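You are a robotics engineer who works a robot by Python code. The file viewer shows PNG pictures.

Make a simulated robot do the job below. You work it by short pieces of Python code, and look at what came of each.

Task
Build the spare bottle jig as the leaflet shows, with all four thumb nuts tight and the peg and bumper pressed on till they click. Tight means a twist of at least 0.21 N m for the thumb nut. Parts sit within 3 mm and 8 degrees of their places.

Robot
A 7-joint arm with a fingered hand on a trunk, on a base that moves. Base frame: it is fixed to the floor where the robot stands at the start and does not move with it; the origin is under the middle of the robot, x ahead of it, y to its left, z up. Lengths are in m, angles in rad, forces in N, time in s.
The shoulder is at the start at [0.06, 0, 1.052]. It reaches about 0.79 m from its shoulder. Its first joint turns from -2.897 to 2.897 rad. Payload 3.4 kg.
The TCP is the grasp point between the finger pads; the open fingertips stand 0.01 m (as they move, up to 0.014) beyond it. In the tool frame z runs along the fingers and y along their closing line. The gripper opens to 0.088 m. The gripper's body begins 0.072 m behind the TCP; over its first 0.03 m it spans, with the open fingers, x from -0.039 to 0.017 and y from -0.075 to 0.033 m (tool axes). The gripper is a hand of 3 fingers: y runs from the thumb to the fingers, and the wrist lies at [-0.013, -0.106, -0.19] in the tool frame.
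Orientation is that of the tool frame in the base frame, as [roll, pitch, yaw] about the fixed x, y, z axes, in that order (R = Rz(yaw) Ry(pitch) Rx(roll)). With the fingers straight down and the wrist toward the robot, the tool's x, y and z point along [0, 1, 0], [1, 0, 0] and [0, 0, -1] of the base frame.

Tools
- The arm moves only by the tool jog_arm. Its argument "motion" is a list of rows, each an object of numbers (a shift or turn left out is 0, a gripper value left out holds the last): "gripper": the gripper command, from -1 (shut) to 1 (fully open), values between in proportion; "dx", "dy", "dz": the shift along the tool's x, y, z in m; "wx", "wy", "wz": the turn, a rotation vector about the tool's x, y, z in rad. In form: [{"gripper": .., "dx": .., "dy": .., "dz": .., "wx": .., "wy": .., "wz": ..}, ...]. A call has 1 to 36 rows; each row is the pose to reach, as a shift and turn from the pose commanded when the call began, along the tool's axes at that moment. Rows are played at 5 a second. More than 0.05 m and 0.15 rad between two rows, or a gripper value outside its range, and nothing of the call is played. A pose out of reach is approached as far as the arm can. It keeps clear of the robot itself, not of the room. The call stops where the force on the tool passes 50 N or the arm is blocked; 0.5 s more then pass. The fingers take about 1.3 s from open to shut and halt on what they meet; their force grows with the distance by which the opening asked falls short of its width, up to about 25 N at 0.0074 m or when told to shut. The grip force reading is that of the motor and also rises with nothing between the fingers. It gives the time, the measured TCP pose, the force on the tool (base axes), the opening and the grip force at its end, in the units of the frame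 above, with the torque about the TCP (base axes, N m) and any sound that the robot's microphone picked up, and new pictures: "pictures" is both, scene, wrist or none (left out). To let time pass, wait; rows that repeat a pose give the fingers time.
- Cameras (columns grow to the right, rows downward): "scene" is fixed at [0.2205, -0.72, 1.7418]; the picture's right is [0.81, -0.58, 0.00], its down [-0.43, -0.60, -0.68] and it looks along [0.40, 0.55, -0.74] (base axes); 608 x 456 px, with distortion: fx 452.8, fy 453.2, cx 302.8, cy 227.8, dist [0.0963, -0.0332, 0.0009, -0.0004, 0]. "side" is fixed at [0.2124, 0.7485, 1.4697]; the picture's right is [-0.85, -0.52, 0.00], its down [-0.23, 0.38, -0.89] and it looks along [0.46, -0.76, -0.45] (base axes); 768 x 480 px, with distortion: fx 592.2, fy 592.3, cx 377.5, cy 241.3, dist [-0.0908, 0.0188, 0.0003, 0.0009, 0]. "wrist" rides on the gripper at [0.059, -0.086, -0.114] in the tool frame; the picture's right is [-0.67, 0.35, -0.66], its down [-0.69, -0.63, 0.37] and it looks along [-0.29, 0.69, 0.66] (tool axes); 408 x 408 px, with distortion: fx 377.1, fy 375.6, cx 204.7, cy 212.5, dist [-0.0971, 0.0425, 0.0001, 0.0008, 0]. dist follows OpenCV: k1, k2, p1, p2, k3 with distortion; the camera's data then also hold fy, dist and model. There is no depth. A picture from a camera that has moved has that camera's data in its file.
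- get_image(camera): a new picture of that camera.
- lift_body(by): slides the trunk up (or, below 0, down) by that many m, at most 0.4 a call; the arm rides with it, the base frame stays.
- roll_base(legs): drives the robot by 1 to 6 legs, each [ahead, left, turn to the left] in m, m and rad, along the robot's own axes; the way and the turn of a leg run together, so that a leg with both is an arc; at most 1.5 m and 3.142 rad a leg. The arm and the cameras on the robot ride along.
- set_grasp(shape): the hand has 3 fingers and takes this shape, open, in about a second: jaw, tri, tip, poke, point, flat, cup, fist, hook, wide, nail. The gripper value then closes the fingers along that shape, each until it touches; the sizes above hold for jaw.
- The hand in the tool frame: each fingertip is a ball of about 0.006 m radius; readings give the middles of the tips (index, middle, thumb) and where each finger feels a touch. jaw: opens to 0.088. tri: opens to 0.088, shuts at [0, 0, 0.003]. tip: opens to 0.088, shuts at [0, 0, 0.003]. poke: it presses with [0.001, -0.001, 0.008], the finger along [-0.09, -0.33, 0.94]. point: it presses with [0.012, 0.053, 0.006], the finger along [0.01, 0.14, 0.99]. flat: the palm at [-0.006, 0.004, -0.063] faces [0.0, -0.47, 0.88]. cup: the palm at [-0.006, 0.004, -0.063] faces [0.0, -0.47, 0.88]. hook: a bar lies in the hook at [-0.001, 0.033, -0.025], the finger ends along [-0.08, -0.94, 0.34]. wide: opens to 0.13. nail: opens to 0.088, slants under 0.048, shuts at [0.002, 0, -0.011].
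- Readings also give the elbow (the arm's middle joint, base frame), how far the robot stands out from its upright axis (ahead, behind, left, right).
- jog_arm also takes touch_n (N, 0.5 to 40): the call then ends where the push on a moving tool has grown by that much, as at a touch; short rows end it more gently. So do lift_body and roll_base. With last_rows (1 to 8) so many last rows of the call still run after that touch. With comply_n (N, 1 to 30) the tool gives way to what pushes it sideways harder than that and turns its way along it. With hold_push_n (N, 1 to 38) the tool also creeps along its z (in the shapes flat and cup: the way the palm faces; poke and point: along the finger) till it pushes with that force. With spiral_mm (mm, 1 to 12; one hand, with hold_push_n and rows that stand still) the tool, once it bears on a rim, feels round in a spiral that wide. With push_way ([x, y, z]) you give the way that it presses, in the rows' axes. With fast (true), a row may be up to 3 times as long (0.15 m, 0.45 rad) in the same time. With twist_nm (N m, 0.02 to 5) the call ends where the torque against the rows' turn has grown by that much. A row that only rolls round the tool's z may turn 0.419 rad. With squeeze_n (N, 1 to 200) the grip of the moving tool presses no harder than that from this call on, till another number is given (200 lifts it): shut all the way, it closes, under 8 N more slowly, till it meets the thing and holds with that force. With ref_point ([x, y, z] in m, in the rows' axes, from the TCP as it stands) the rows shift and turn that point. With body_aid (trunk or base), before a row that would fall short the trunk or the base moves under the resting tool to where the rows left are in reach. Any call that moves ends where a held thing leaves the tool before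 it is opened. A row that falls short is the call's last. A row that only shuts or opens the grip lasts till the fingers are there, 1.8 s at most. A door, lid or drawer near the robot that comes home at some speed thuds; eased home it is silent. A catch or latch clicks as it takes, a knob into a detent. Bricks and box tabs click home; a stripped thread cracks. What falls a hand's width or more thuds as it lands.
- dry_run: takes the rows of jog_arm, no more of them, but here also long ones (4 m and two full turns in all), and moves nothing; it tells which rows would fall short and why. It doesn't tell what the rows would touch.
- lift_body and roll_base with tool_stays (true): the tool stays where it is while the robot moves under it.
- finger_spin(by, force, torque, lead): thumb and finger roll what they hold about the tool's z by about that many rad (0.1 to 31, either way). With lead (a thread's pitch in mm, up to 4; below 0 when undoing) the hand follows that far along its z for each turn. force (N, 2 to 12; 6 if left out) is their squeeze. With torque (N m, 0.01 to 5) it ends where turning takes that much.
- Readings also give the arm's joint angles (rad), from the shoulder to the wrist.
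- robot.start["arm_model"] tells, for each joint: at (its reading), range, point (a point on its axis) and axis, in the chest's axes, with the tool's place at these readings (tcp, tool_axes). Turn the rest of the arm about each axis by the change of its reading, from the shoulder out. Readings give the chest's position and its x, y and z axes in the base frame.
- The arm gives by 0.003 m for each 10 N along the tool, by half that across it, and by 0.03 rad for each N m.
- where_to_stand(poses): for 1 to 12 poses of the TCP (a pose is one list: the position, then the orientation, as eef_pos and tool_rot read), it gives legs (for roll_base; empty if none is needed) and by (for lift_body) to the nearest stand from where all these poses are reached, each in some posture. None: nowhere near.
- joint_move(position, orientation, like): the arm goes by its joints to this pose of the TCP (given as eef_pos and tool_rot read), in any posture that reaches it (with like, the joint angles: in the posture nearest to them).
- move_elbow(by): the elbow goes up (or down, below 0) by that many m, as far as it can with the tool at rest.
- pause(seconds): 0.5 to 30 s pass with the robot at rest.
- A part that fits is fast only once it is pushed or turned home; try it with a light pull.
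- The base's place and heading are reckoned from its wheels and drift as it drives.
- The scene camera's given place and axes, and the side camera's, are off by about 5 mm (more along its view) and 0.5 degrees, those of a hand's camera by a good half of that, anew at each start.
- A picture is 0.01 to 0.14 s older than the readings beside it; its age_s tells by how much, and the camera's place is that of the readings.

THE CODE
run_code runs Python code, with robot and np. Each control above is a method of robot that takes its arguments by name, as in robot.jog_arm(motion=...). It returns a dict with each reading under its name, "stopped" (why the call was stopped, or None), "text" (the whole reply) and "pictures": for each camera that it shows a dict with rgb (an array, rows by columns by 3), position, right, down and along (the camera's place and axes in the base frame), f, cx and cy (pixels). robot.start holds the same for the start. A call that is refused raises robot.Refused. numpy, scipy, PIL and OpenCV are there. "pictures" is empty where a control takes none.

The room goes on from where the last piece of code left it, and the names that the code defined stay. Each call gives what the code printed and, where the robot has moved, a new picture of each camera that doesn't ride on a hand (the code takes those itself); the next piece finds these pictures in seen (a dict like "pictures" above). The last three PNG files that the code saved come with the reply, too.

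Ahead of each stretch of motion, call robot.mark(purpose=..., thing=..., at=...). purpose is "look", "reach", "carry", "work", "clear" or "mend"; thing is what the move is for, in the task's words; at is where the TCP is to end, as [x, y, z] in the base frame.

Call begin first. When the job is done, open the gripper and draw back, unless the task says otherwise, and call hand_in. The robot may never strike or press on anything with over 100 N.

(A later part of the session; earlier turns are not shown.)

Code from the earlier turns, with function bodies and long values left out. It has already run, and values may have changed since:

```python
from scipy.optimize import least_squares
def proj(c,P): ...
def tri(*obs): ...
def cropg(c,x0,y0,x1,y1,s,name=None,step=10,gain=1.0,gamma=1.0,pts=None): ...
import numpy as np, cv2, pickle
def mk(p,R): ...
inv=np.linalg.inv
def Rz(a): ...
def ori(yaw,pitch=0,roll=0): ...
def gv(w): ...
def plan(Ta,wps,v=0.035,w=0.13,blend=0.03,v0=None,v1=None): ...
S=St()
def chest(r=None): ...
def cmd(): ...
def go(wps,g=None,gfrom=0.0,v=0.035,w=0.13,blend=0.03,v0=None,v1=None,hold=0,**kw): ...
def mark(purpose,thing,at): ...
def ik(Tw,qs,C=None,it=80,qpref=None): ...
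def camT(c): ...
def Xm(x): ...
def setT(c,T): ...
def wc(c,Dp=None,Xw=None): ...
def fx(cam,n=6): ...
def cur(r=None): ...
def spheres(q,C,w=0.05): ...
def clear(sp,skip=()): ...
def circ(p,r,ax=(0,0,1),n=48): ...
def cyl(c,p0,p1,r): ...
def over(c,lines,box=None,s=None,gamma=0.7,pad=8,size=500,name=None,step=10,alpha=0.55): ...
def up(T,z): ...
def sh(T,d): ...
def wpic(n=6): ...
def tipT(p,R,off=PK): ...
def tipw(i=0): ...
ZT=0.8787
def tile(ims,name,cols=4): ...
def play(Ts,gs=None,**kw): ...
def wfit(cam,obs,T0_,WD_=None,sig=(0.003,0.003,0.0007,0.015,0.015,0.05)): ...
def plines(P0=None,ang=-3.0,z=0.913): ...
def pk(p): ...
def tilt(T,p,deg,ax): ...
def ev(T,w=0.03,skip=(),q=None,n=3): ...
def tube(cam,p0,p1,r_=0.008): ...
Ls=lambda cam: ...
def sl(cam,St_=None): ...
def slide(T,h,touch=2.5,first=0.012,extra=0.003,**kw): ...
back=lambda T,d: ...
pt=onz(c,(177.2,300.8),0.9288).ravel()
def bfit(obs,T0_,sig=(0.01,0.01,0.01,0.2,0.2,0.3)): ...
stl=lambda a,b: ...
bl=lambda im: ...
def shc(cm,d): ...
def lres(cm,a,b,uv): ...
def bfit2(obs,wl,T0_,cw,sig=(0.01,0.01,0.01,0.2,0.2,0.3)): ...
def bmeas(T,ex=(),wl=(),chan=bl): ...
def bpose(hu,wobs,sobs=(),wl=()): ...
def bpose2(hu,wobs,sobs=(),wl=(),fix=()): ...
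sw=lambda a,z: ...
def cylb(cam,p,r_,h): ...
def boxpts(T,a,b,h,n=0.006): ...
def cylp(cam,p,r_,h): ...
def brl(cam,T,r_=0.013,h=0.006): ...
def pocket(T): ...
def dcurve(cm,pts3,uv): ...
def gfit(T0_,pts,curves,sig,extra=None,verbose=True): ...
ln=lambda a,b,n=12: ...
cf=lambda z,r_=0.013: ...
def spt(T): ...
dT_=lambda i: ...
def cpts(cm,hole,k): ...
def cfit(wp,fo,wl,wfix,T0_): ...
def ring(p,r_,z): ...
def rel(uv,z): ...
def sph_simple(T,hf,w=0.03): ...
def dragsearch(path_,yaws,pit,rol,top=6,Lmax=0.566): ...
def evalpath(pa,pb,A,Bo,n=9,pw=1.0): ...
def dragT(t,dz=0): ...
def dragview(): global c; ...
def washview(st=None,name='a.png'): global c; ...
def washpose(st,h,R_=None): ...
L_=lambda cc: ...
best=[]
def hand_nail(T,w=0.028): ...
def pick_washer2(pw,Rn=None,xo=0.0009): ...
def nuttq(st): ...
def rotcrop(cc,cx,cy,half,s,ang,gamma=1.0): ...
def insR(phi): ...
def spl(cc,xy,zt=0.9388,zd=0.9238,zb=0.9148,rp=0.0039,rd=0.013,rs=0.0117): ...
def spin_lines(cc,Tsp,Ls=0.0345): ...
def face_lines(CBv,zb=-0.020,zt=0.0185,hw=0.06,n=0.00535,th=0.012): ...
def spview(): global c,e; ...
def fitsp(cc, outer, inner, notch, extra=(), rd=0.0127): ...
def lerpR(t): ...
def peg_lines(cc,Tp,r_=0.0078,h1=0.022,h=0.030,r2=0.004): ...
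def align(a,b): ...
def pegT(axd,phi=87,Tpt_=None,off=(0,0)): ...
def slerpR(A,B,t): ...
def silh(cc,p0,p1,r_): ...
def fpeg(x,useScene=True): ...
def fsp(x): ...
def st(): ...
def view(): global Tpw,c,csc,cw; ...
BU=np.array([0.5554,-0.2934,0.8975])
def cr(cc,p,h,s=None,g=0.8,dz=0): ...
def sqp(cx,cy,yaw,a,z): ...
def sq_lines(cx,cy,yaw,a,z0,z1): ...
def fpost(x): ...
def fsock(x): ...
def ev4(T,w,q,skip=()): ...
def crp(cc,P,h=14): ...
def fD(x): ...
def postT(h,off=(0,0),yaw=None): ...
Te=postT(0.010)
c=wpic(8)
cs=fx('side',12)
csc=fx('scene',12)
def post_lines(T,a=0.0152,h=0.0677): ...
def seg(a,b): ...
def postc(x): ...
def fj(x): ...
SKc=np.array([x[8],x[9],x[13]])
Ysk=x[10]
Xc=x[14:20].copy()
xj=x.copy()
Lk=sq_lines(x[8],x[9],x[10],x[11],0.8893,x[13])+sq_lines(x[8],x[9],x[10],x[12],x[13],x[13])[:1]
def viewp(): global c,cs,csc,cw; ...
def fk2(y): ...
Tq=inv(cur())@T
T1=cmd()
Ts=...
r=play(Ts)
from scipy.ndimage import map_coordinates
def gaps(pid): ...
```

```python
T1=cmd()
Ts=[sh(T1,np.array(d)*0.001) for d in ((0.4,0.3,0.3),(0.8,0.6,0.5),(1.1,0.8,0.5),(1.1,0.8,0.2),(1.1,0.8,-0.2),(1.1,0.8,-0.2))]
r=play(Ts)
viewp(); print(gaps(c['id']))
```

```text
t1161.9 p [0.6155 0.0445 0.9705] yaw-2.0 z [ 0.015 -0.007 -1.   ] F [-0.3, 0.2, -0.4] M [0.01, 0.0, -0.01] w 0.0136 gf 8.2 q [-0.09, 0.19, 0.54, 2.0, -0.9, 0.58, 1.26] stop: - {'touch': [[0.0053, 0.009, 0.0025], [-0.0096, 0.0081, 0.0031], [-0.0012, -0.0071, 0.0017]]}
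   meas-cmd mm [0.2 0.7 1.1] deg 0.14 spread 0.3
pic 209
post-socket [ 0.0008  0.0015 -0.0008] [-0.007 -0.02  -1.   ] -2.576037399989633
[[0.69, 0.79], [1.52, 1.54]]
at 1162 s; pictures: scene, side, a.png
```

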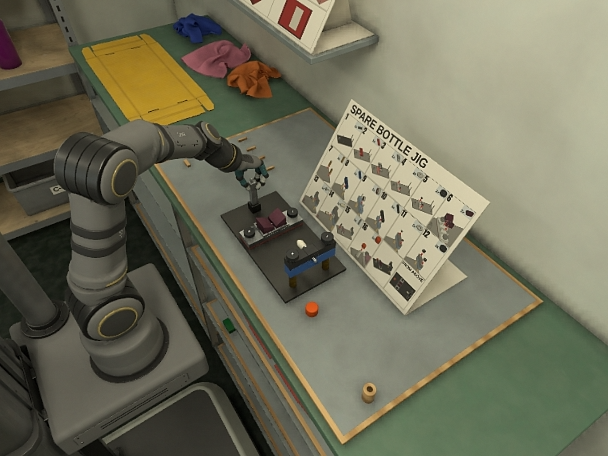

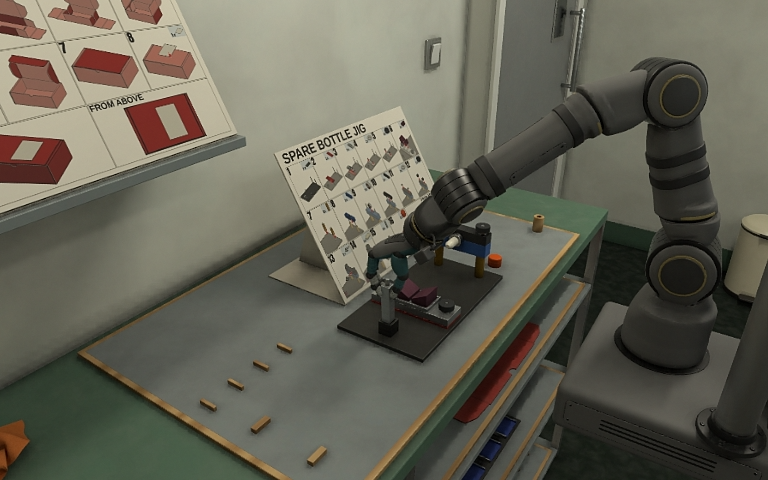

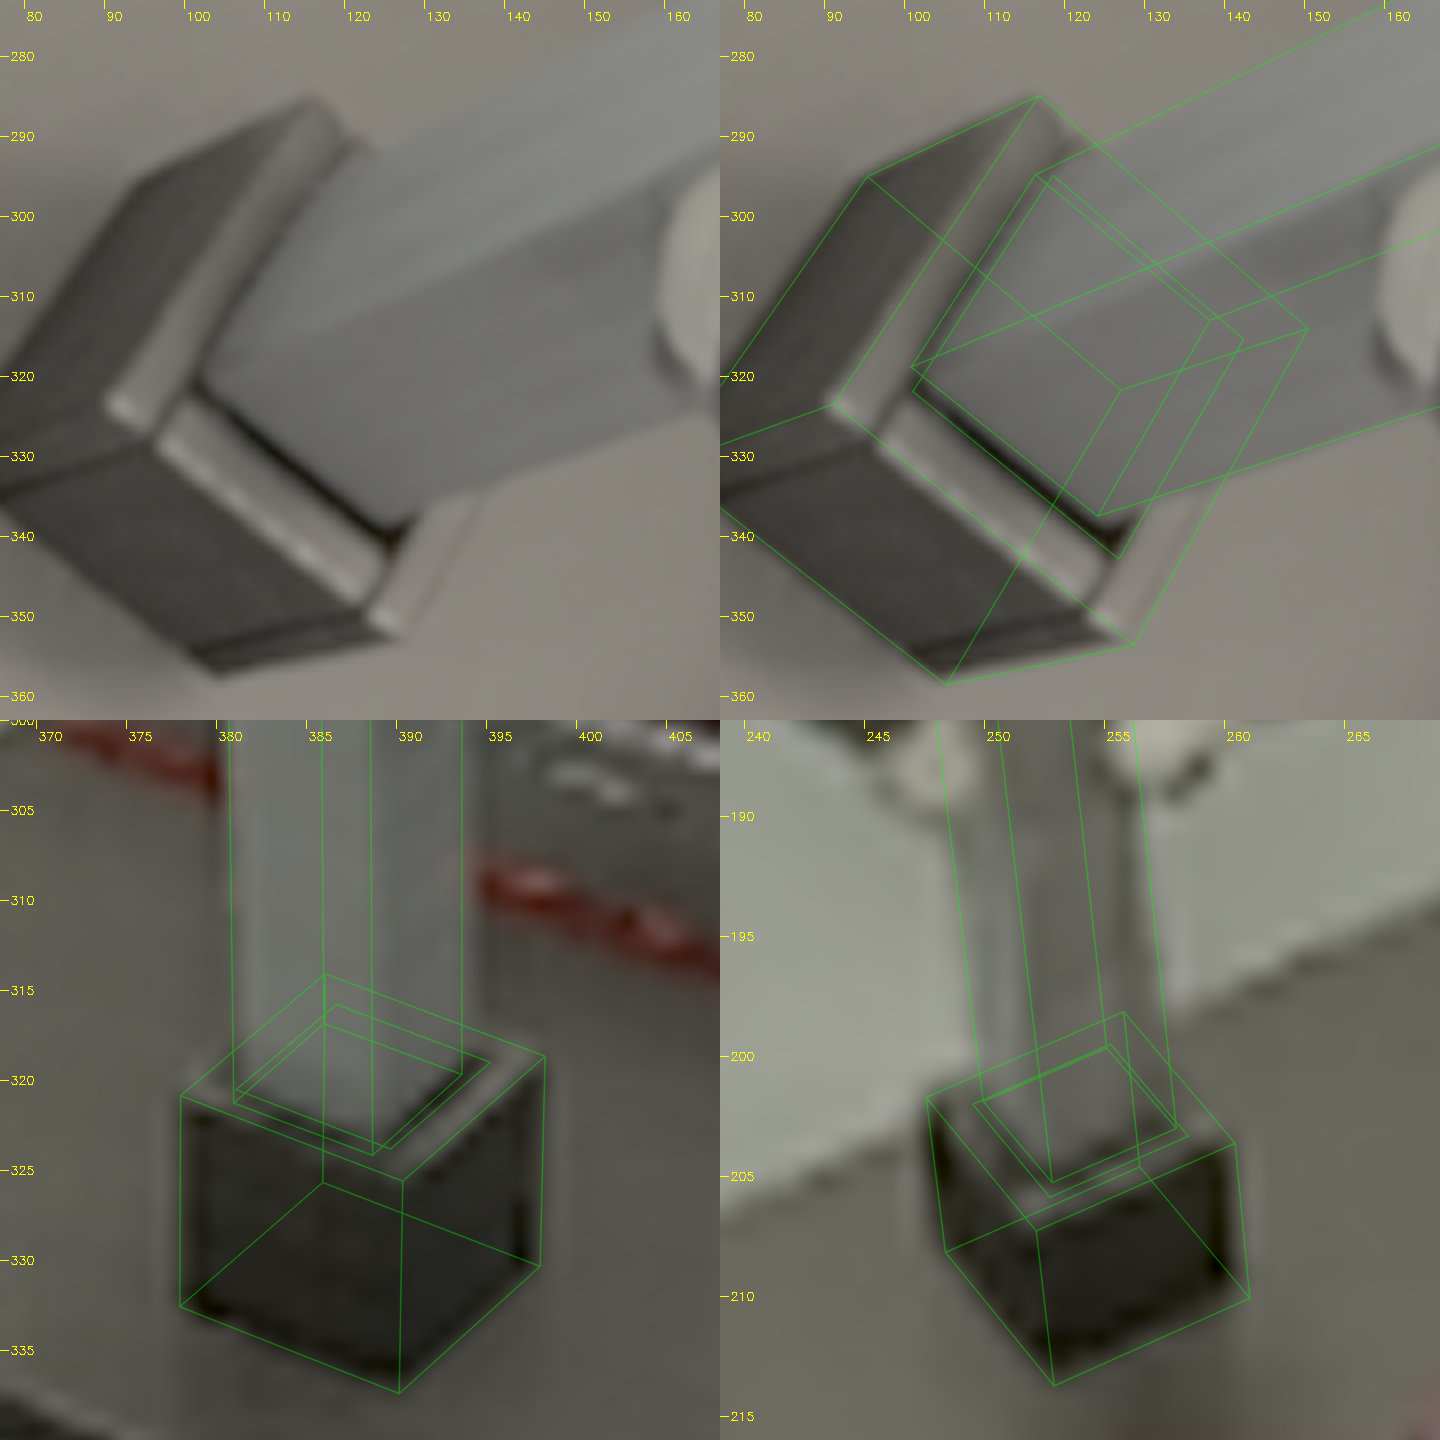

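```python
T1=cmd()
Ts=[sh(T1,[-0.00005*min(d*1000,10),-0.0001*min(d*1000,8)-0.02*max(0,d-0.004),-d]) for d in (0.0008,0.0016,0.0024,0.0035,0.005,0.008,0.012,0.016,0.019,0.021,0.023,0.025,0.027,0.029)]
r=play(Ts,touch_n=2.5); print(r['stopped'],r.get('heard'))
viewp(); print(gaps(c['id']))
```

```text
t1165.2 p [0.6154 0.043  0.9467] yaw-2.0 z [ 0.015 -0.008 -1.   ] F [-0.3, -0.7, -0.4] M [0.02, 0.01, -0.02] w 0.0126 gf 7.6 q [-0.12, 0.23, 0.5, 2.04, -1.02, 0.55, 1.38] stop: stopped in row 14: the force on the tool changed by as much as was asked; the commanded po {'touch': [[0.0053, 0.008, 0.0013], [-0.0103, 0.0082, 0.0029], [-0.0008, -0.0065, 0.0017]]}
   meas-cmd mm [0.5 0.2 1.4] deg 0.17 spread 0.3
stopped in row 14: the force on the tool changed by as much as was asked; the commanded pose now lies on the row's line, as far along as the tool got None
pic 210
post-socket [ 0.0008 -0.     -0.0247] [-0.007 -0.021 -1.   ] -2.515589191332143
[[0.37, 0.56], [0.53, 0.51]]
at 1165 s; pictures: scene, side, a.png
```

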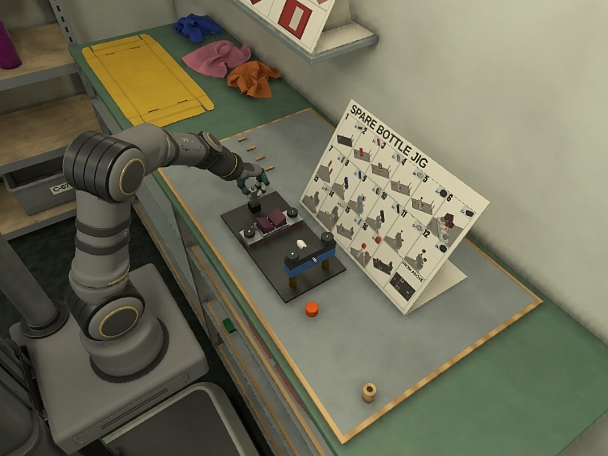

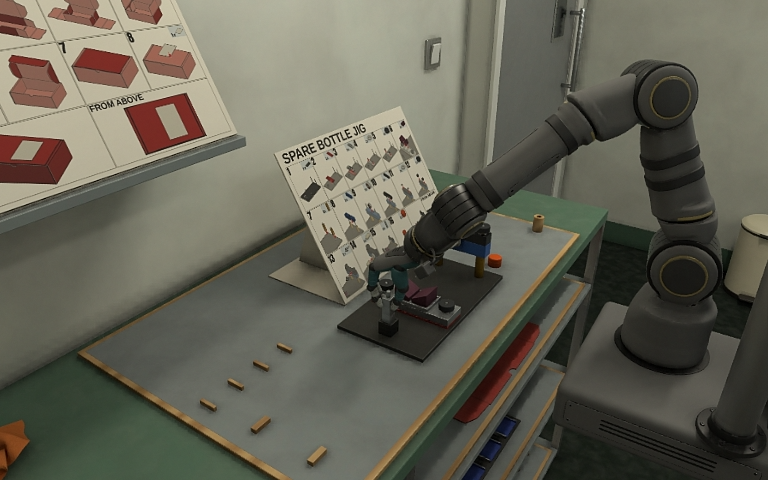

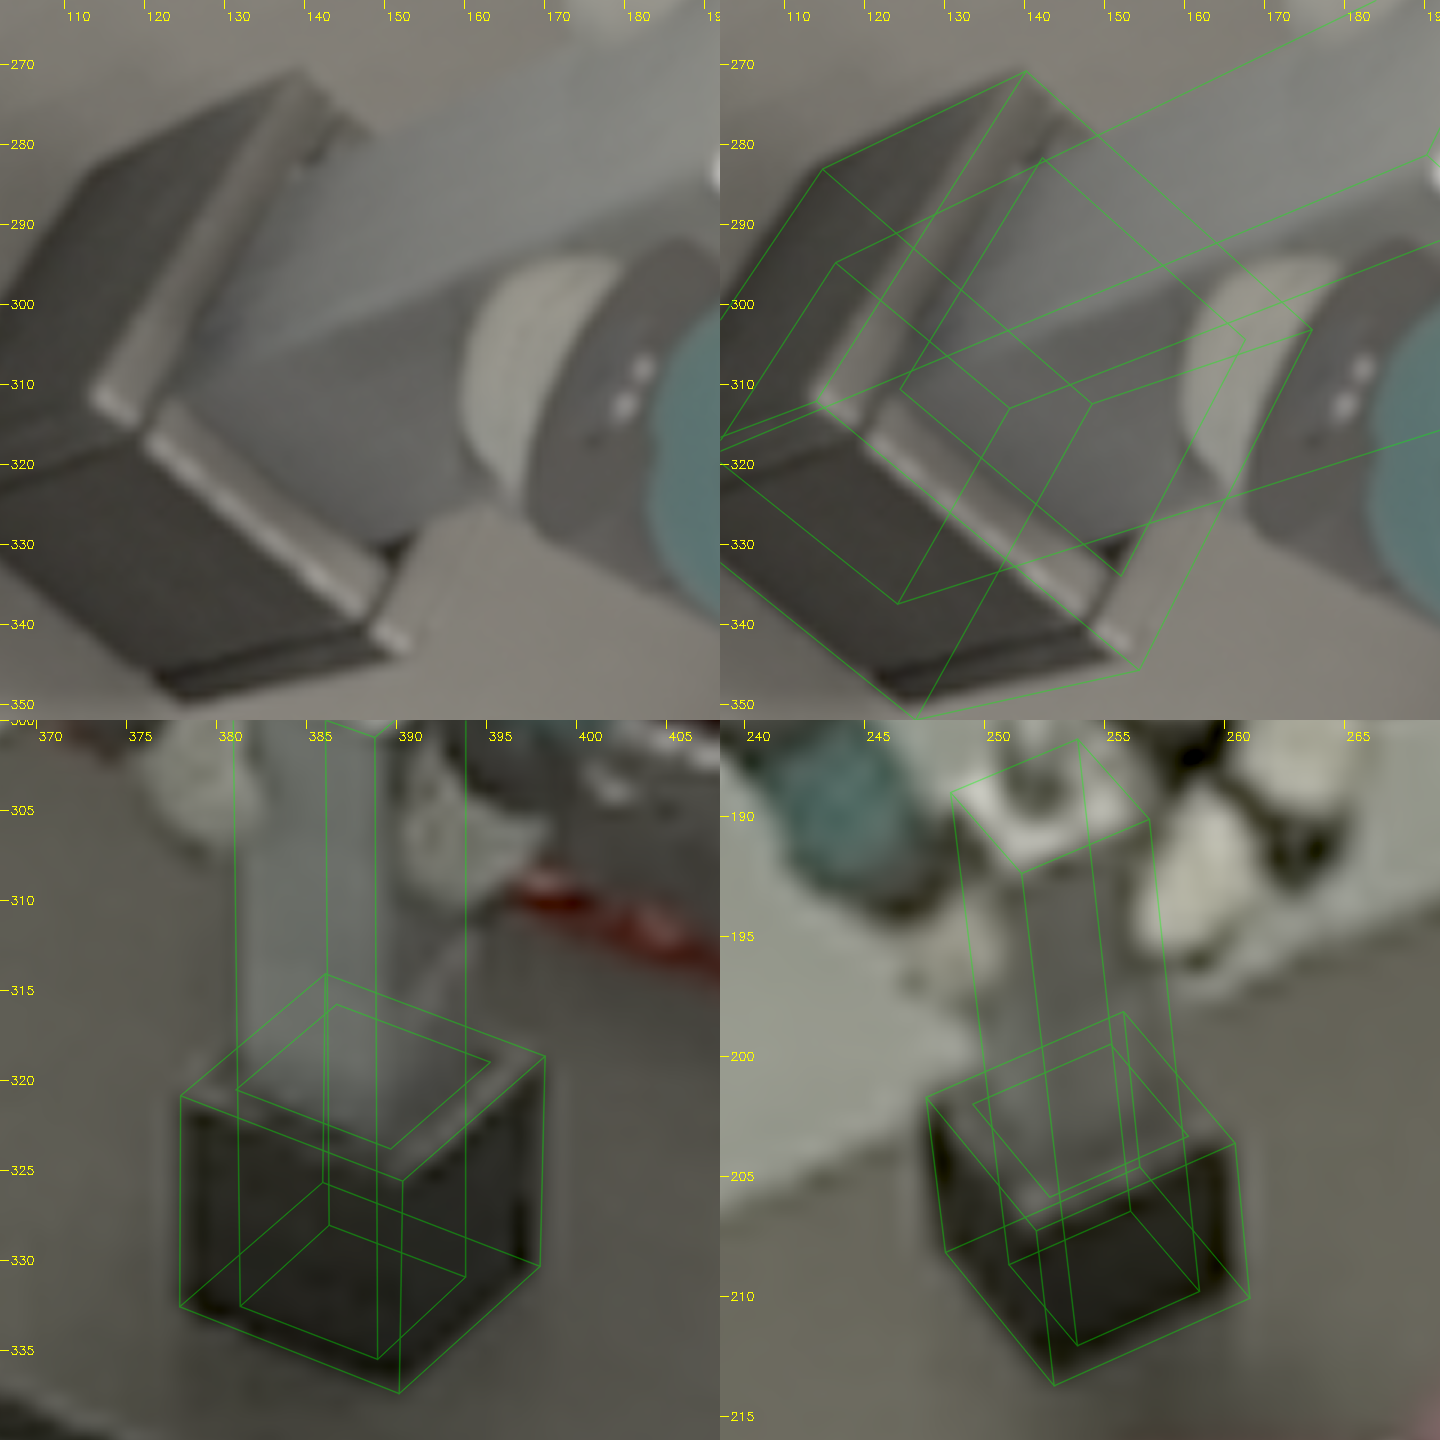

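```python
Tpost_in=cur()@Tq
def fb(x):
    r_=[]; top=circ([x[0],x[1],x[3]],x[2],[0,0,1],n=96); bot=circ([x[0],x[1],ZT],x[2],[0,0,1],n=96)
    r_+=[dcurve(csc,top,np.array(u)) for u in [(311.5,301.2),(305,307),(317.8,307),(311.5,312.3),(306.5,303.2),(316.2,303.2)]]
    r_+=[dcurve(csc,bot,np.array(u)) for u in [(311,316.7),(306.5,314.6),(315.7,314.8)]]
    r_+=[dcurve(cs,top,np.array(u)) for u in [(494.5,253.3),(487.6,256),(501.6,257.7),(495,259.7)]]
    r_+=[dcurve(cs,bot,np.array(u)) for u in [(495,267.6),(489,266),(499.8,266.7)]]
    return np.array(r_)
s_=least_squares(fb,[BU[0],BU[1],0.013,0.8975],x_scale=0.001); xb=s_.x; print(xb.round(4),fb(xb).round(1))
def bl(cc,p=None,z0=ZT): 
    p=xb[:2] if p is None else p; return cyl(cc,[p[0],p[1],z0],[p[0],p[1],z0+xb[3]-ZT],xb[2])
tile([over(csc,bl(csc),pad=5,step=5),over(cs,bl(cs),pad=5,step=5)],'a.png',2)
JBm=np.array([-0.0015,0.0008,0.003]); Yb=3
Tb=tipT([xb[0],xb[1],ZT+0.0115],ori(Yb,0,0),JBm)
wp=[up(cmd(),0.045),mk([0.59,-0.10,1.045],ori(0,0,0)),mk([0.56,-0.262,1.04],ori(2,0,0)),up(Tb,0.085),up(Tb,0.035)]
Ts=plan(cmd(),wp,0.036,0.13,0.03,0.012,0.01); q_=np.array(S.r['joint angles'])
for i,T in enumerate(Ts+[Tb]):
    q_,e=ik(T,q_,chest(),30); sp=spheres(q_,chest(),0.044)+[((T@[a,b,0.003,1])[:3],0.007,'tip') for a,b in((0.005,0.028),(-0.009,0.028),(0,-0.028))]
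    print(i,T[:3,3].round(3),'%.4f'%e,q_.round(2),[(round(float(a),3),b,c_) for a,b,c_ in clear(sp,('post',))[:2]])
```

```text
[ 0.5548 -0.2929  0.0137  0.898 ] [ 0.1 -0.3  0.1 -0.3 -0.   0.2  0.1  0.   0.5 -0.3 -0.6 -0.1  0.1  0.5  0.4  0.2]
0 [0.615 0.043 0.957] 0.0000 [-0.11  0.21  0.52  2.03 -0.97  0.56  1.33] [(0.034, 'sock', 'tip'), (0.058, 'cradle', 'tip')]
1 [0.615 0.041 0.978] 0.0000 [-0.07  0.16  0.54  2.01 -0.86  0.59  1.22] [(0.055, 'sock', 'tip'), (0.066, 'cradle', 'tip')]
2 [0.611 0.02  0.999] 0.0000 [ 0.01  0.07  0.56  2.03 -0.69  0.57  1.03] [(0.066, 'cradle', 'tip'), (0.076, 'sock', 'tip')]
3 [ 0.605 -0.013  1.012] 0.0000 [ 0.09 -0.04  0.52  2.09 -0.49  0.53  0.78] [(0.067, 'cradle', 'tip'), (0.084, 's1', 'tip')]
4 [ 0.6   -0.045  1.024] 0.0000 [ 0.12 -0.13  0.45  2.13 -0.28  0.52  0.51] [(0.079, 'cradle', 'tip'), (0.085, 'prop', 'tip')]
5 [ 0.594 -0.078  1.036] 0.0000 [ 0.12 -0.19  0.33  2.15 -0.11  0.53  0.27] [(0.09, 'prop', 'tip'), (0.092, 'cradle', 'tip')]
6 [ 0.588 -0.112  1.044] 0.0000 [ 0.11 -0.23  0.21  2.17  0.02  0.55  0.05] [(0.079, 'pegon', 'tip'), (0.087, 'spin', 'tip')]
7 [ 0.581 -0.147  1.044] 0.0000 [ 0.1  -0.26  0.08  2.2   0.11  0.56 -0.14] [(0.062, 'nutL1', 'tip'), (0.064, 'pegon', 'tip')]
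8 [ 0.575 -0.182  1.042] 0.0000 [ 0.09 -0.26 -0.05  2.21  0.2   0.57 -0.33] [(0.039, 'nutL1', 'tip'), (0.041, 'l1', 'tip')]
9 [ 0.568 -0.217  1.041] 0.0000 [ 0.08 -0.26 -0.17  2.2   0.28  0.59 -0.51] [(0.032, 'l1', 'tip'), (0.033, 'nutL1', 'tip')]
10 [ 0.562 -0.251  1.037] 0.0000 [ 0.08 -0.23 -0.3   2.19  0.36  0.62 -0.69] [(0.04, 'nutL1', 'tip'), (0.045, 'housing', 'tip')]
11 [ 0.557 -0.275  1.012] 0.0000 [ 0.06 -0.17 -0.41  2.21  0.49  0.58 -0.9 ] [(0.041, 'housing', 'tip'), (0.042, 'nutL1', 'tip')]
12 [ 0.555 -0.288  0.981] 0.0000 [ 0.03 -0.09 -0.49  2.25  0.66  0.53 -1.12] [(0.047, 'housing', 'tip'), (0.052, 'nutL1', 'tip')]
13 [ 0.554 -0.291  0.956] 0.0000 [ 0.01 -0.03 -0.53  2.28  0.83  0.49 -1.31] [(0.047, 'housing', 'finger'), (0.05, 'bump', 'tip')]
14 [ 0.554 -0.291  0.938] 0.0000 [ 0.01  0.02 -0.54  2.3   0.97  0.47 -1.44] [(0.033, 'bump', 'tip'), (0.049, 'housing', 'finger')]
15 [ 0.554 -0.291  0.928] 0.0000 [ 0.02  0.05 -0.54  2.31  1.05  0.46 -1.53] [(0.025, 'bump', 'tip'), (0.039, 'table', 'tip')]
16 [ 0.554 -0.291  0.893] 0.0000 [ 0.05  0.17 -0.52  2.33  1.35  0.46 -1.82] [(0.004, 'table', 'tip'), (0.011, 'bump', 'tip')]
at 1165 s; pictures: a.png
```

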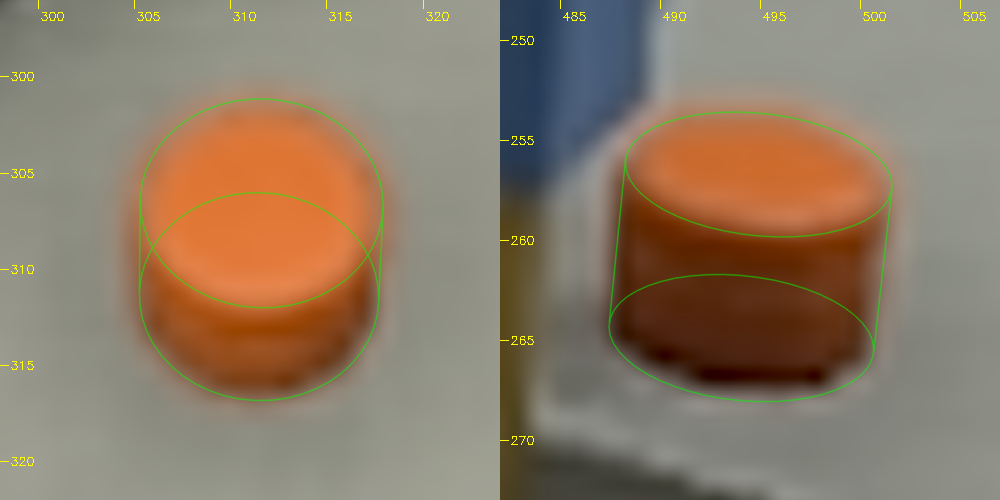

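```python
mark('clear','square post',up(cmd(),0.045))
r=play([cmd()],[gv(0.044)]); print(r['fingertips'],r.get('touch'))
mark('reach','bumper',Tb)
wp=[up(cmd(),0.045),mk([0.59,-0.10,1.048],ori(0,0,0)),mk([0.56,-0.265,1.043],ori(2,0,0)),up(Tb,0.085),up(Tb,0.028)]
r=go(wp,v=0.036,blend=0.03,v0=0.012,v1=0.008,hold=1)
c=wpic(8); cw=wc(c); cs=fx('side',12); csc=fx('scene',12)
tp=np.array([tipw(i) for i in range(3)])
tile([over(cw,bl(cw),pad=15,size=700,gamma=0.8,alpha=0.5),crp(csc,tp,22),crp(cs,tp,22)],'a.png',3)
Tpi=mk([SKc[0],SKc[1],0.8893],ori(Ysk,0,0)); L=post_lines(Tpi,0.0156,0.069)+Lk
tile([over(cs,L,pad=10,size=750,gamma=0.6,alpha=0.3,step=5),over(csc,L,pad=8,size=750,gamma=0.6,alpha=0.3,step=5)],'b.png',2)
```

```text
t1166.8 p [0.6144 0.043  0.9465] yaw-2.0 z [ 0.015 -0.007 -1.   ] F [0.1, -0.3, -0.6] M [-0.01, 0.02, 0.0] w 0.0424 gf 0.1 q [-0.12, 0.23, 0.5, 2.04, -1.02, 0.54, 1.39] stop: - {'mean force': [-0.12, 0.02, 0.0]}
   meas-cmd mm [-0.6  0.   1.2] deg 0.16 spread 0.3
[[0.0045, 0.0269, 0.0029], [-0.0092, 0.0274, 0.0031], [-0.0008, -0.0281, 0.0026]] None
t1171.5 p [ 0.5535 -0.2909  0.9215] yaw2.8 z [-0.005 -0.    -1.   ] F [0.5, -0.6, -0.2] M [0.02, 0.02, -0.02] w 0.0426 gf 0.0 q [-0.02, 0.07, -0.57, 2.31, 1.09, 0.45, -1.56] stop: - {}
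   meas-cmd mm [-0.4  0.4  0.3] deg 0.33 spread 0.4
pic 211
at 1171 s; pictures: scene, side, a.png, b.png
```

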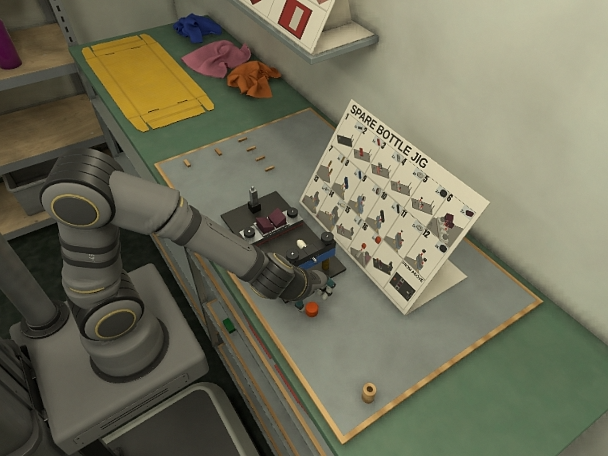

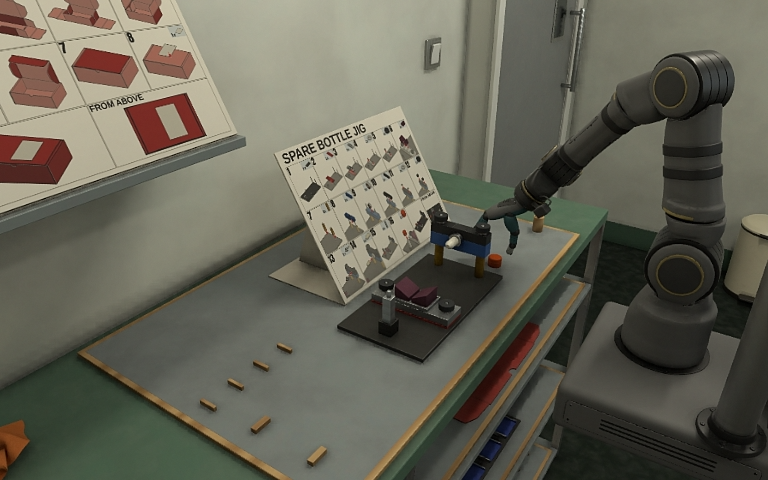

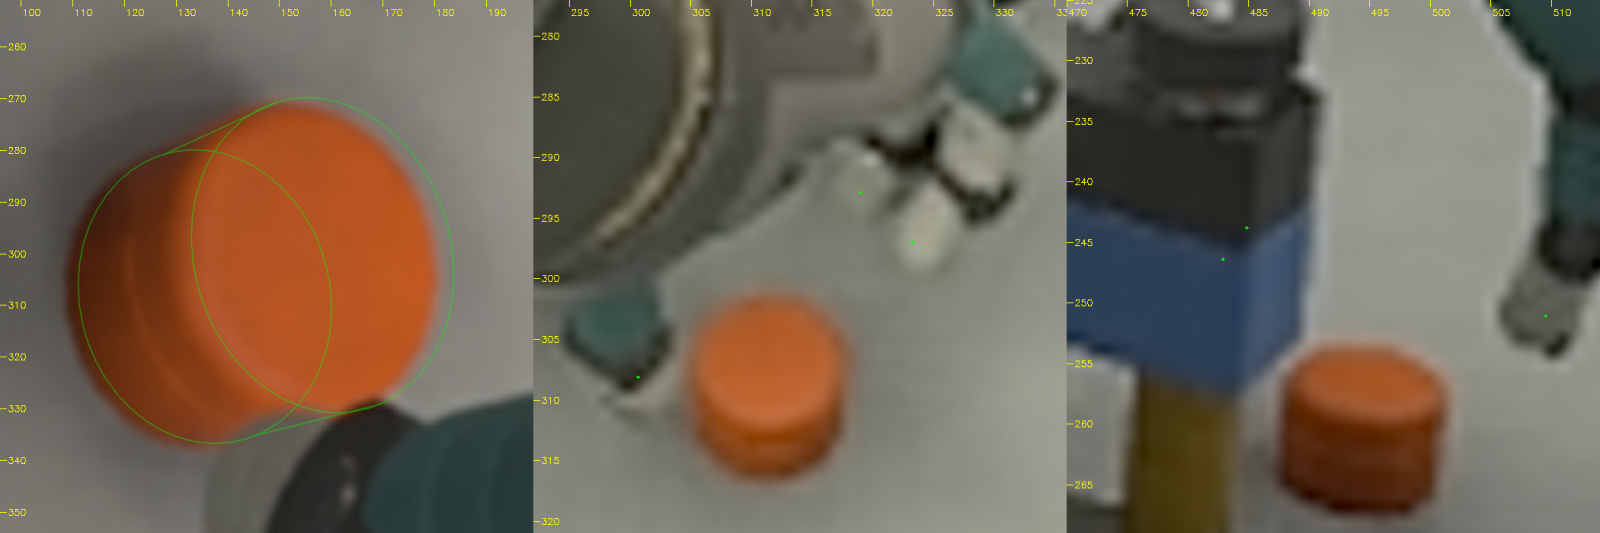

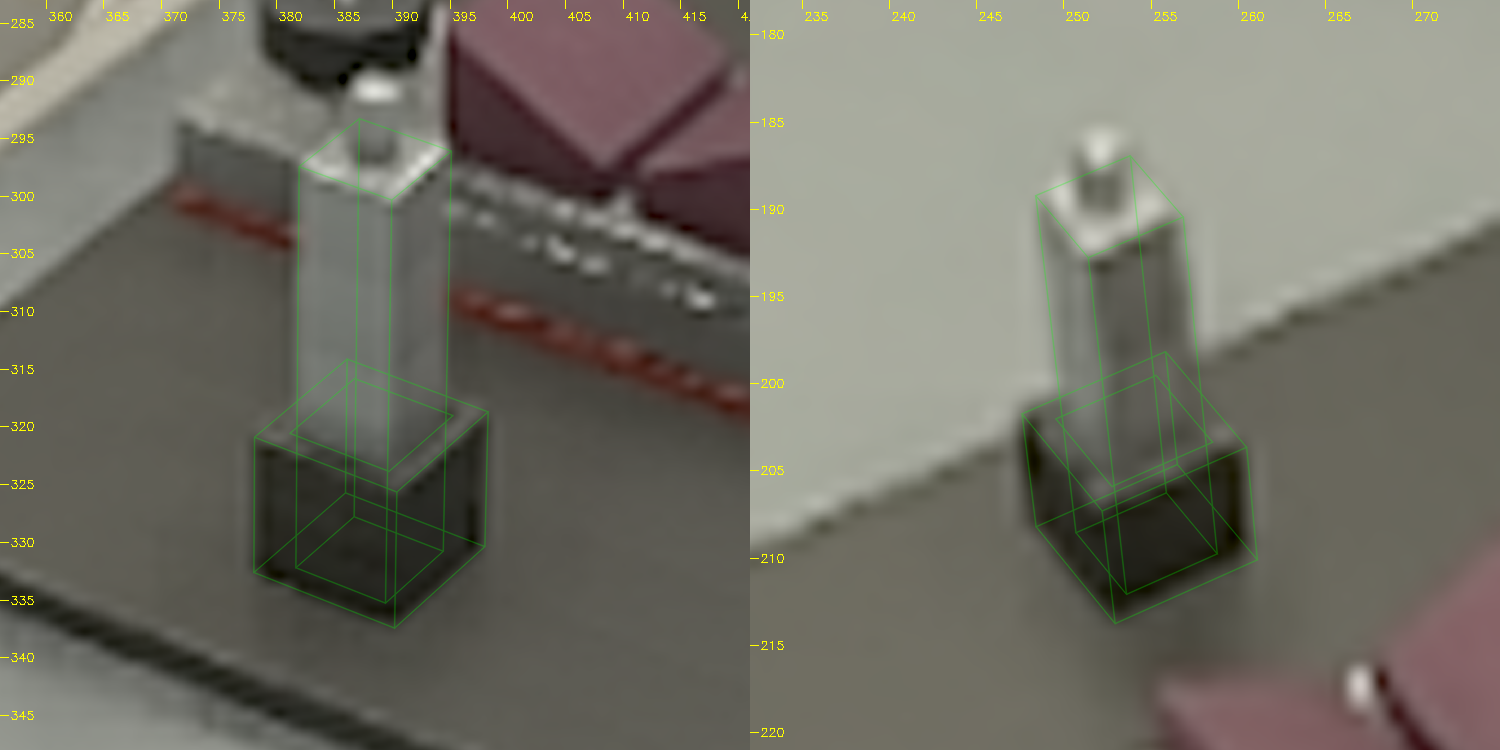

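```python
Tb2=sh(Tb,[-0.0006,0.0003,-0.0005])
r=go([Tb2],v=0.012,v1=0.004,blend=0.005,hold=1)
c0=wpic(8); cw0=wc(c0)
print(r['wrist_force'],r.get('touch'))
if not r.get('touch'):
    r=play([cmd()],[-1],squeeze_n=13); print(r['fingertips'])
c=wpic(8); cw=wc(c)
tile([over(cw0,bl(cw0),pad=25,size=750,gamma=0.8,alpha=0.5),over(cw,bl(cw),pad=25,size=750,gamma=0.8,alpha=0.5)],'a.png',3)
```

```text
t1172.8 p [ 0.5537 -0.2904  0.8943] yaw2.8 z [-0.003  0.    -1.   ] F [-0.5, -1.8, -0.2] M [-0.04, 0.02, 0.02] w 0.0426 gf 0.0 q [0.02, 0.16, -0.53, 2.33, 1.34, 0.45, -1.8] stop: - {}
   meas-cmd mm [0.5 0.7 1.6] deg 0.32 spread 0.5
pic 212
[-0.5, -1.8, -0.2] None
t1174.4 p [ 0.5535 -0.2909  0.8939] yaw2.8 z [-0.003 -0.001 -1.   ] F [0.7, 0.2, -0.8] M [-0.04, -0.02, -0.02] w 0.0216 gf 9.1 q [0.02, 0.16, -0.53, 2.33, 1.34, 0.45, -1.8] stop: - {'mean force': [-0.17, -0.02, -0.23], 'touch': [[0.0043, 0.0131, 0.0026], [-0.0085, 0.0127, 0.0021], [-0.0003, -0.0118, 0.0022]]}
   meas-cmd mm [0.4 0.3 1.2] deg 0.34 spread 0.4
[[0.0051, 0.0165, 0.0035], [-0.0094, 0.0173, 0.0027], [0.0, -0.016, 0.002]]
pic 213
at 1174 s; pictures: scene, side, a.png
```

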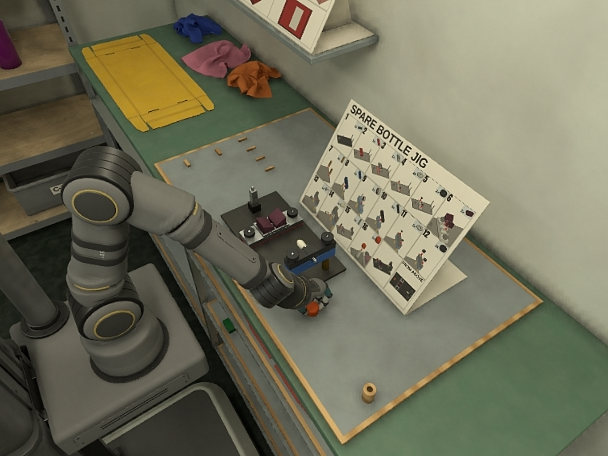

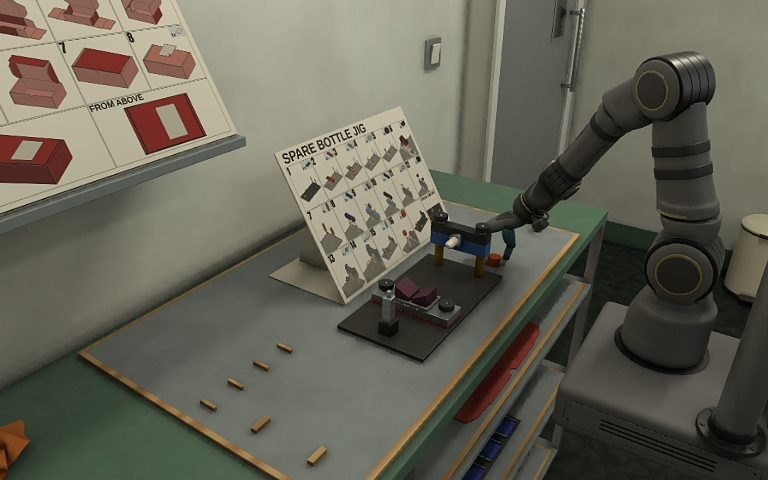

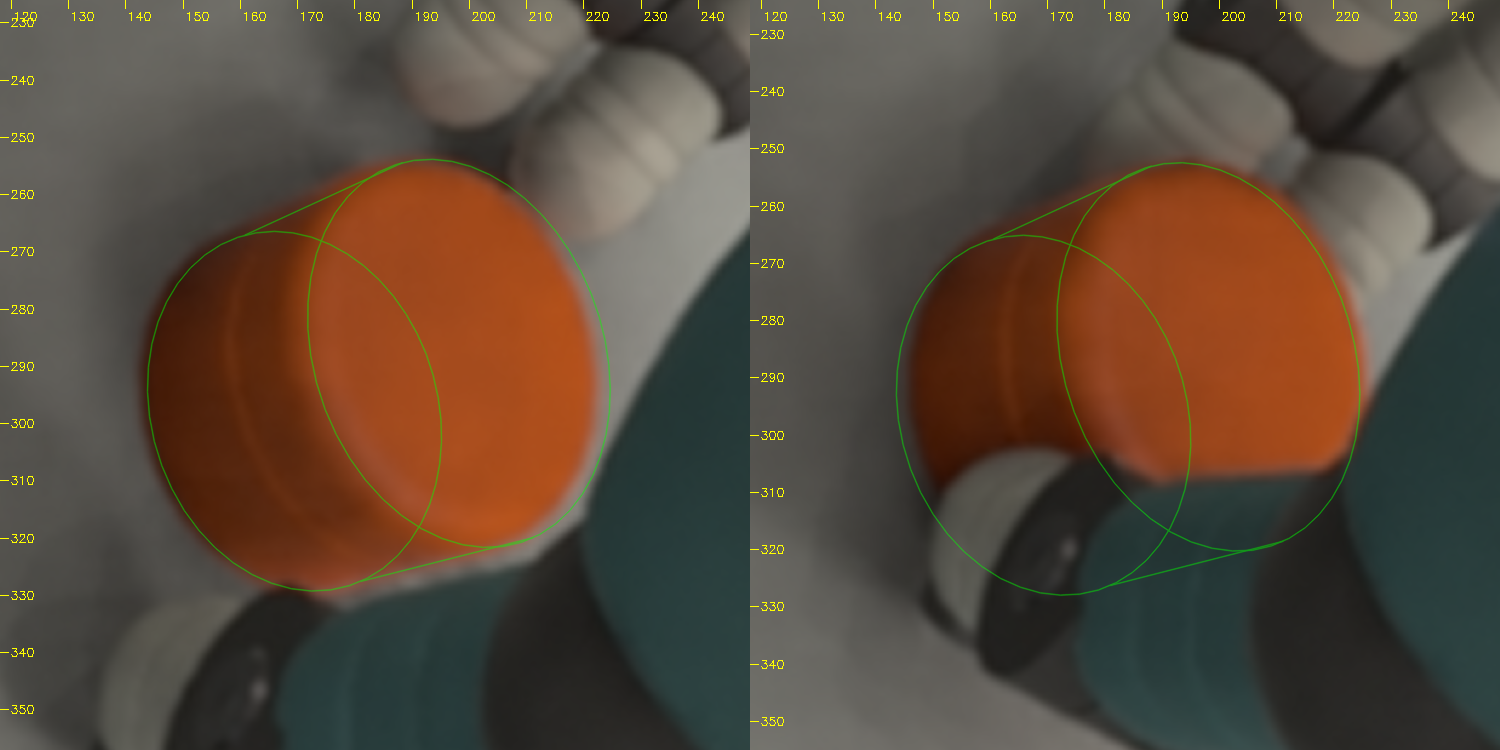

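```python
Tbt=mk([-0.0019,0.0006,cur()[2,3]-ZT],np.eye(3)); print(Tbt[:3,3])
pt=tri([cs,csc],[(388.5,290.8),(252.1,186.3)]) if True else None
print(pt)
PIN=np.array([SKc[0],SKc[1],0.9700])
def bumpT(h,yaw=-2,off=(0,0)): return mk(PIN+[off[0],off[1],h],ori(yaw,0,0))@inv(Tbt)
Te=bumpT(0.006)
wp=[up(cmd(),0.10),mk([0.56,-0.268,1.05],ori(2,0,0)),mk([0.59,-0.10,1.055],ori(0,0,0)),up(sh(Te,[-0.001,-0.006,0]),0.03),Te]
Ts=plan(cmd(),wp,0.036,0.13,0.03,0.01,0.007); q_=np.array(S.r['joint angles']); best=[]
for i,T in enumerate(Ts):
    q_,e=ik(T,q_,chest(),30); sp=spheres(q_,chest(),0.026)+[((T@[0,0,0.005,1])[:3],0.018,'BUMP')]
    best.append((clear(sp,('post','bump','table'))[0],i,e))
print(sorted(best)[:3],len(Ts))
if sorted(best)[0][0][0]>0.015:
    mark('carry','bumper',Te); r=play(Ts+[Ts[-1]]); print(r['fingertips'])
def bump_lines(cc,T,r_=0.0137,h=0.0195): return cyl(cc,T[:3,3],(T@[0,0,-h,1])[:3],r_)
def viewb():
    global c,cw,cs,csc
    c=wpic(8); cw=wc(c); cw=setT(cw,camT(cw)@Xm(Xc)); cs=fx('side',12); csc=fx('scene',12)
    Tp=cur()@Tbt; print('bumper-pin',(Tp[:3,3]-PIN).round(4),Tp[:3,2].round(3))
    L=lambda cc:post_lines(Tpi,0.0153,0.069)+bump_lines(cc,Tp)+cyl(cc,PIN-[0,0,0.0117],PIN,0.004)
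    b=[95,240,235,360]
    tile([cropg(cw,*b,6,None,step=10,gamma=0.6),over(cw,L(cw),box=b,s=6,gamma=0.6,alpha=0.45),over(cs,L(cs),box=[366,266,410,310],s=19,gamma=0.7,alpha=0.4,step=5),over(csc,L(csc),box=[236,168,268,200],s=26,gamma=0.7,alpha=0.4,step=5)],'a.png',2)
viewb()
```

```text
[-0.0019  0.0006  0.0152]
Traceback (most recent call last):
  File "code361", line 2, in <module>
    pt=tri([cs,csc],[(388.5,290.8),(252.1,186.3)]) if True else None
       ~~~^^^^^^^^^^^^^^^^^^^^^^^^^^^^^^^^^^^^^^^^
  File "code3", line 23, in tri
    d=ray(c,uv)[0]; M=np.eye(3)-np.outer(d,d); A+=M; b+=M@c['position']
      ~~~^^^^^^
  File "code3", line 16, in ray
    n=cv2.undistortPointsIter(np.array(uv,float).reshape(-1,1,2),K(c),np.array(c['dist']),None,None,(3,50,1e-10)).reshape(-1,2)
                              ~~~~~~~~^^^^^^^^^^
TypeError: float() argument must be a string or a real number, not 'dict'
at 1174 s; pictures: none, as the robot has not moved
```

```python
try: print(tri([(cs,(388.5,290.8)),(csc,(252.1,186.3))]))
except Exception as e: print(e)
PIN=np.array([SKc[0],SKc[1],0.9700])
def bumpT(h,yaw=-2,off=(0,0)): return mk(PIN+[off[0],off[1],h],ori(yaw,0,0))@inv(Tbt)
def bump_lines(cc,T,r_=0.0137,h=0.0195): return cyl(cc,T[:3,3],(T@[0,0,-h,1])[:3],r_)
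def viewb():
    global c,cw,cs,csc
    c=wpic(8); cw=wc(c); cw=setT(cw,camT(cw)@Xm(Xc)); cs=fx('side',12); csc=fx('scene',12)
    Tp=cur()@Tbt; print('bumper-pin',(Tp[:3,3]-PIN).round(4),Tp[:3,2].round(3))
    L=lambda cc:post_lines(Tpi,0.0153,0.069)+bump_lines(cc,Tp)+cyl(cc,PIN-[0,0,0.0117],PIN,0.004)
    b=[95,240,235,360]
    tile([cropg(cw,*b,6,None,step=10,gamma=0.6),over(cw,L(cw),box=b,s=6,gamma=0.6,alpha=0.45),over(cs,L(cs),box=[366,266,410,310],s=19,gamma=0.7,alpha=0.4,step=5),over(csc,L(csc),box=[236,168,268,200],s=26,gamma=0.7,alpha=0.4,step=5)],'a.png',2)
Te=bumpT(0.006)
wp=[up(cmd(),0.10),mk([0.56,-0.268,1.05],ori(2,0,0)),mk([0.59,-0.10,1.055],ori(0,0,0)),up(sh(Te,[-0.001,-0.006,0]),0.03),Te]
Ts=plan(cmd(),wp,0.036,0.13,0.03,0.01,0.007); q_=np.array(S.r['joint angles']); best=[]
for i,T in enumerate(Ts):
    q_,e=ik(T,q_,chest(),30); sp=spheres(q_,chest(),0.026)+[((T@[0,0,0.005,1])[:3],0.018,'BUMP')]
    best.append(([z_ for z_ in clear(sp,('post','bump')) if z_[1]!='table'][0],i,round(float(e),4)))
print(sorted(best)[:3],len(Ts))
if sorted(best)[0][0][0]>0.015:
    mark('carry','bumper',Te); r=play(Ts+[Ts[-1]]); print(r['fingertips']); viewb()
```

```text
setting an array element with a sequence. The requested array has an inhomogeneous shape after 1 dimensions. The detected shape was (2,) + inhomogeneous part.
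[((0.029, 'l1', 'BUMP'), 6, 0.0), ((0.032, 'l1', 'BUMP'), 7, 0.0), ((0.036, 'nutL1', 'BUMP'), 5, 0.0)] 18
t1179.5 p [0.6172 0.0424 0.9924] yaw-2.0 z [-0.006  0.001 -1.   ] F [0.0, -0.3, 0.1] M [-0.02, 0.01, -0.03] w 0.0213 gf 9.3 q [-0.09, 0.15, 0.52, 1.96, -0.74, 0.62, 1.1] stop: - {'touch': [[0.0034, 0.0129, 0.0029], [-0.0085, 0.0128, 0.0023], [-0.0013, -0.0127, 0.0012]]}
   meas-cmd mm [1.5 0.9 1.2] deg 0.36 spread 0.4
[[0.0051, 0.0165, 0.0035], [-0.0101, 0.016, 0.0026], [0.0, -0.016, 0.002]]
pic 214
bumper-pin [0.0013 0.0009 0.0071] [-0.006  0.001 -1.   ]
at 1180 s; pictures: scene, side, a.png
```

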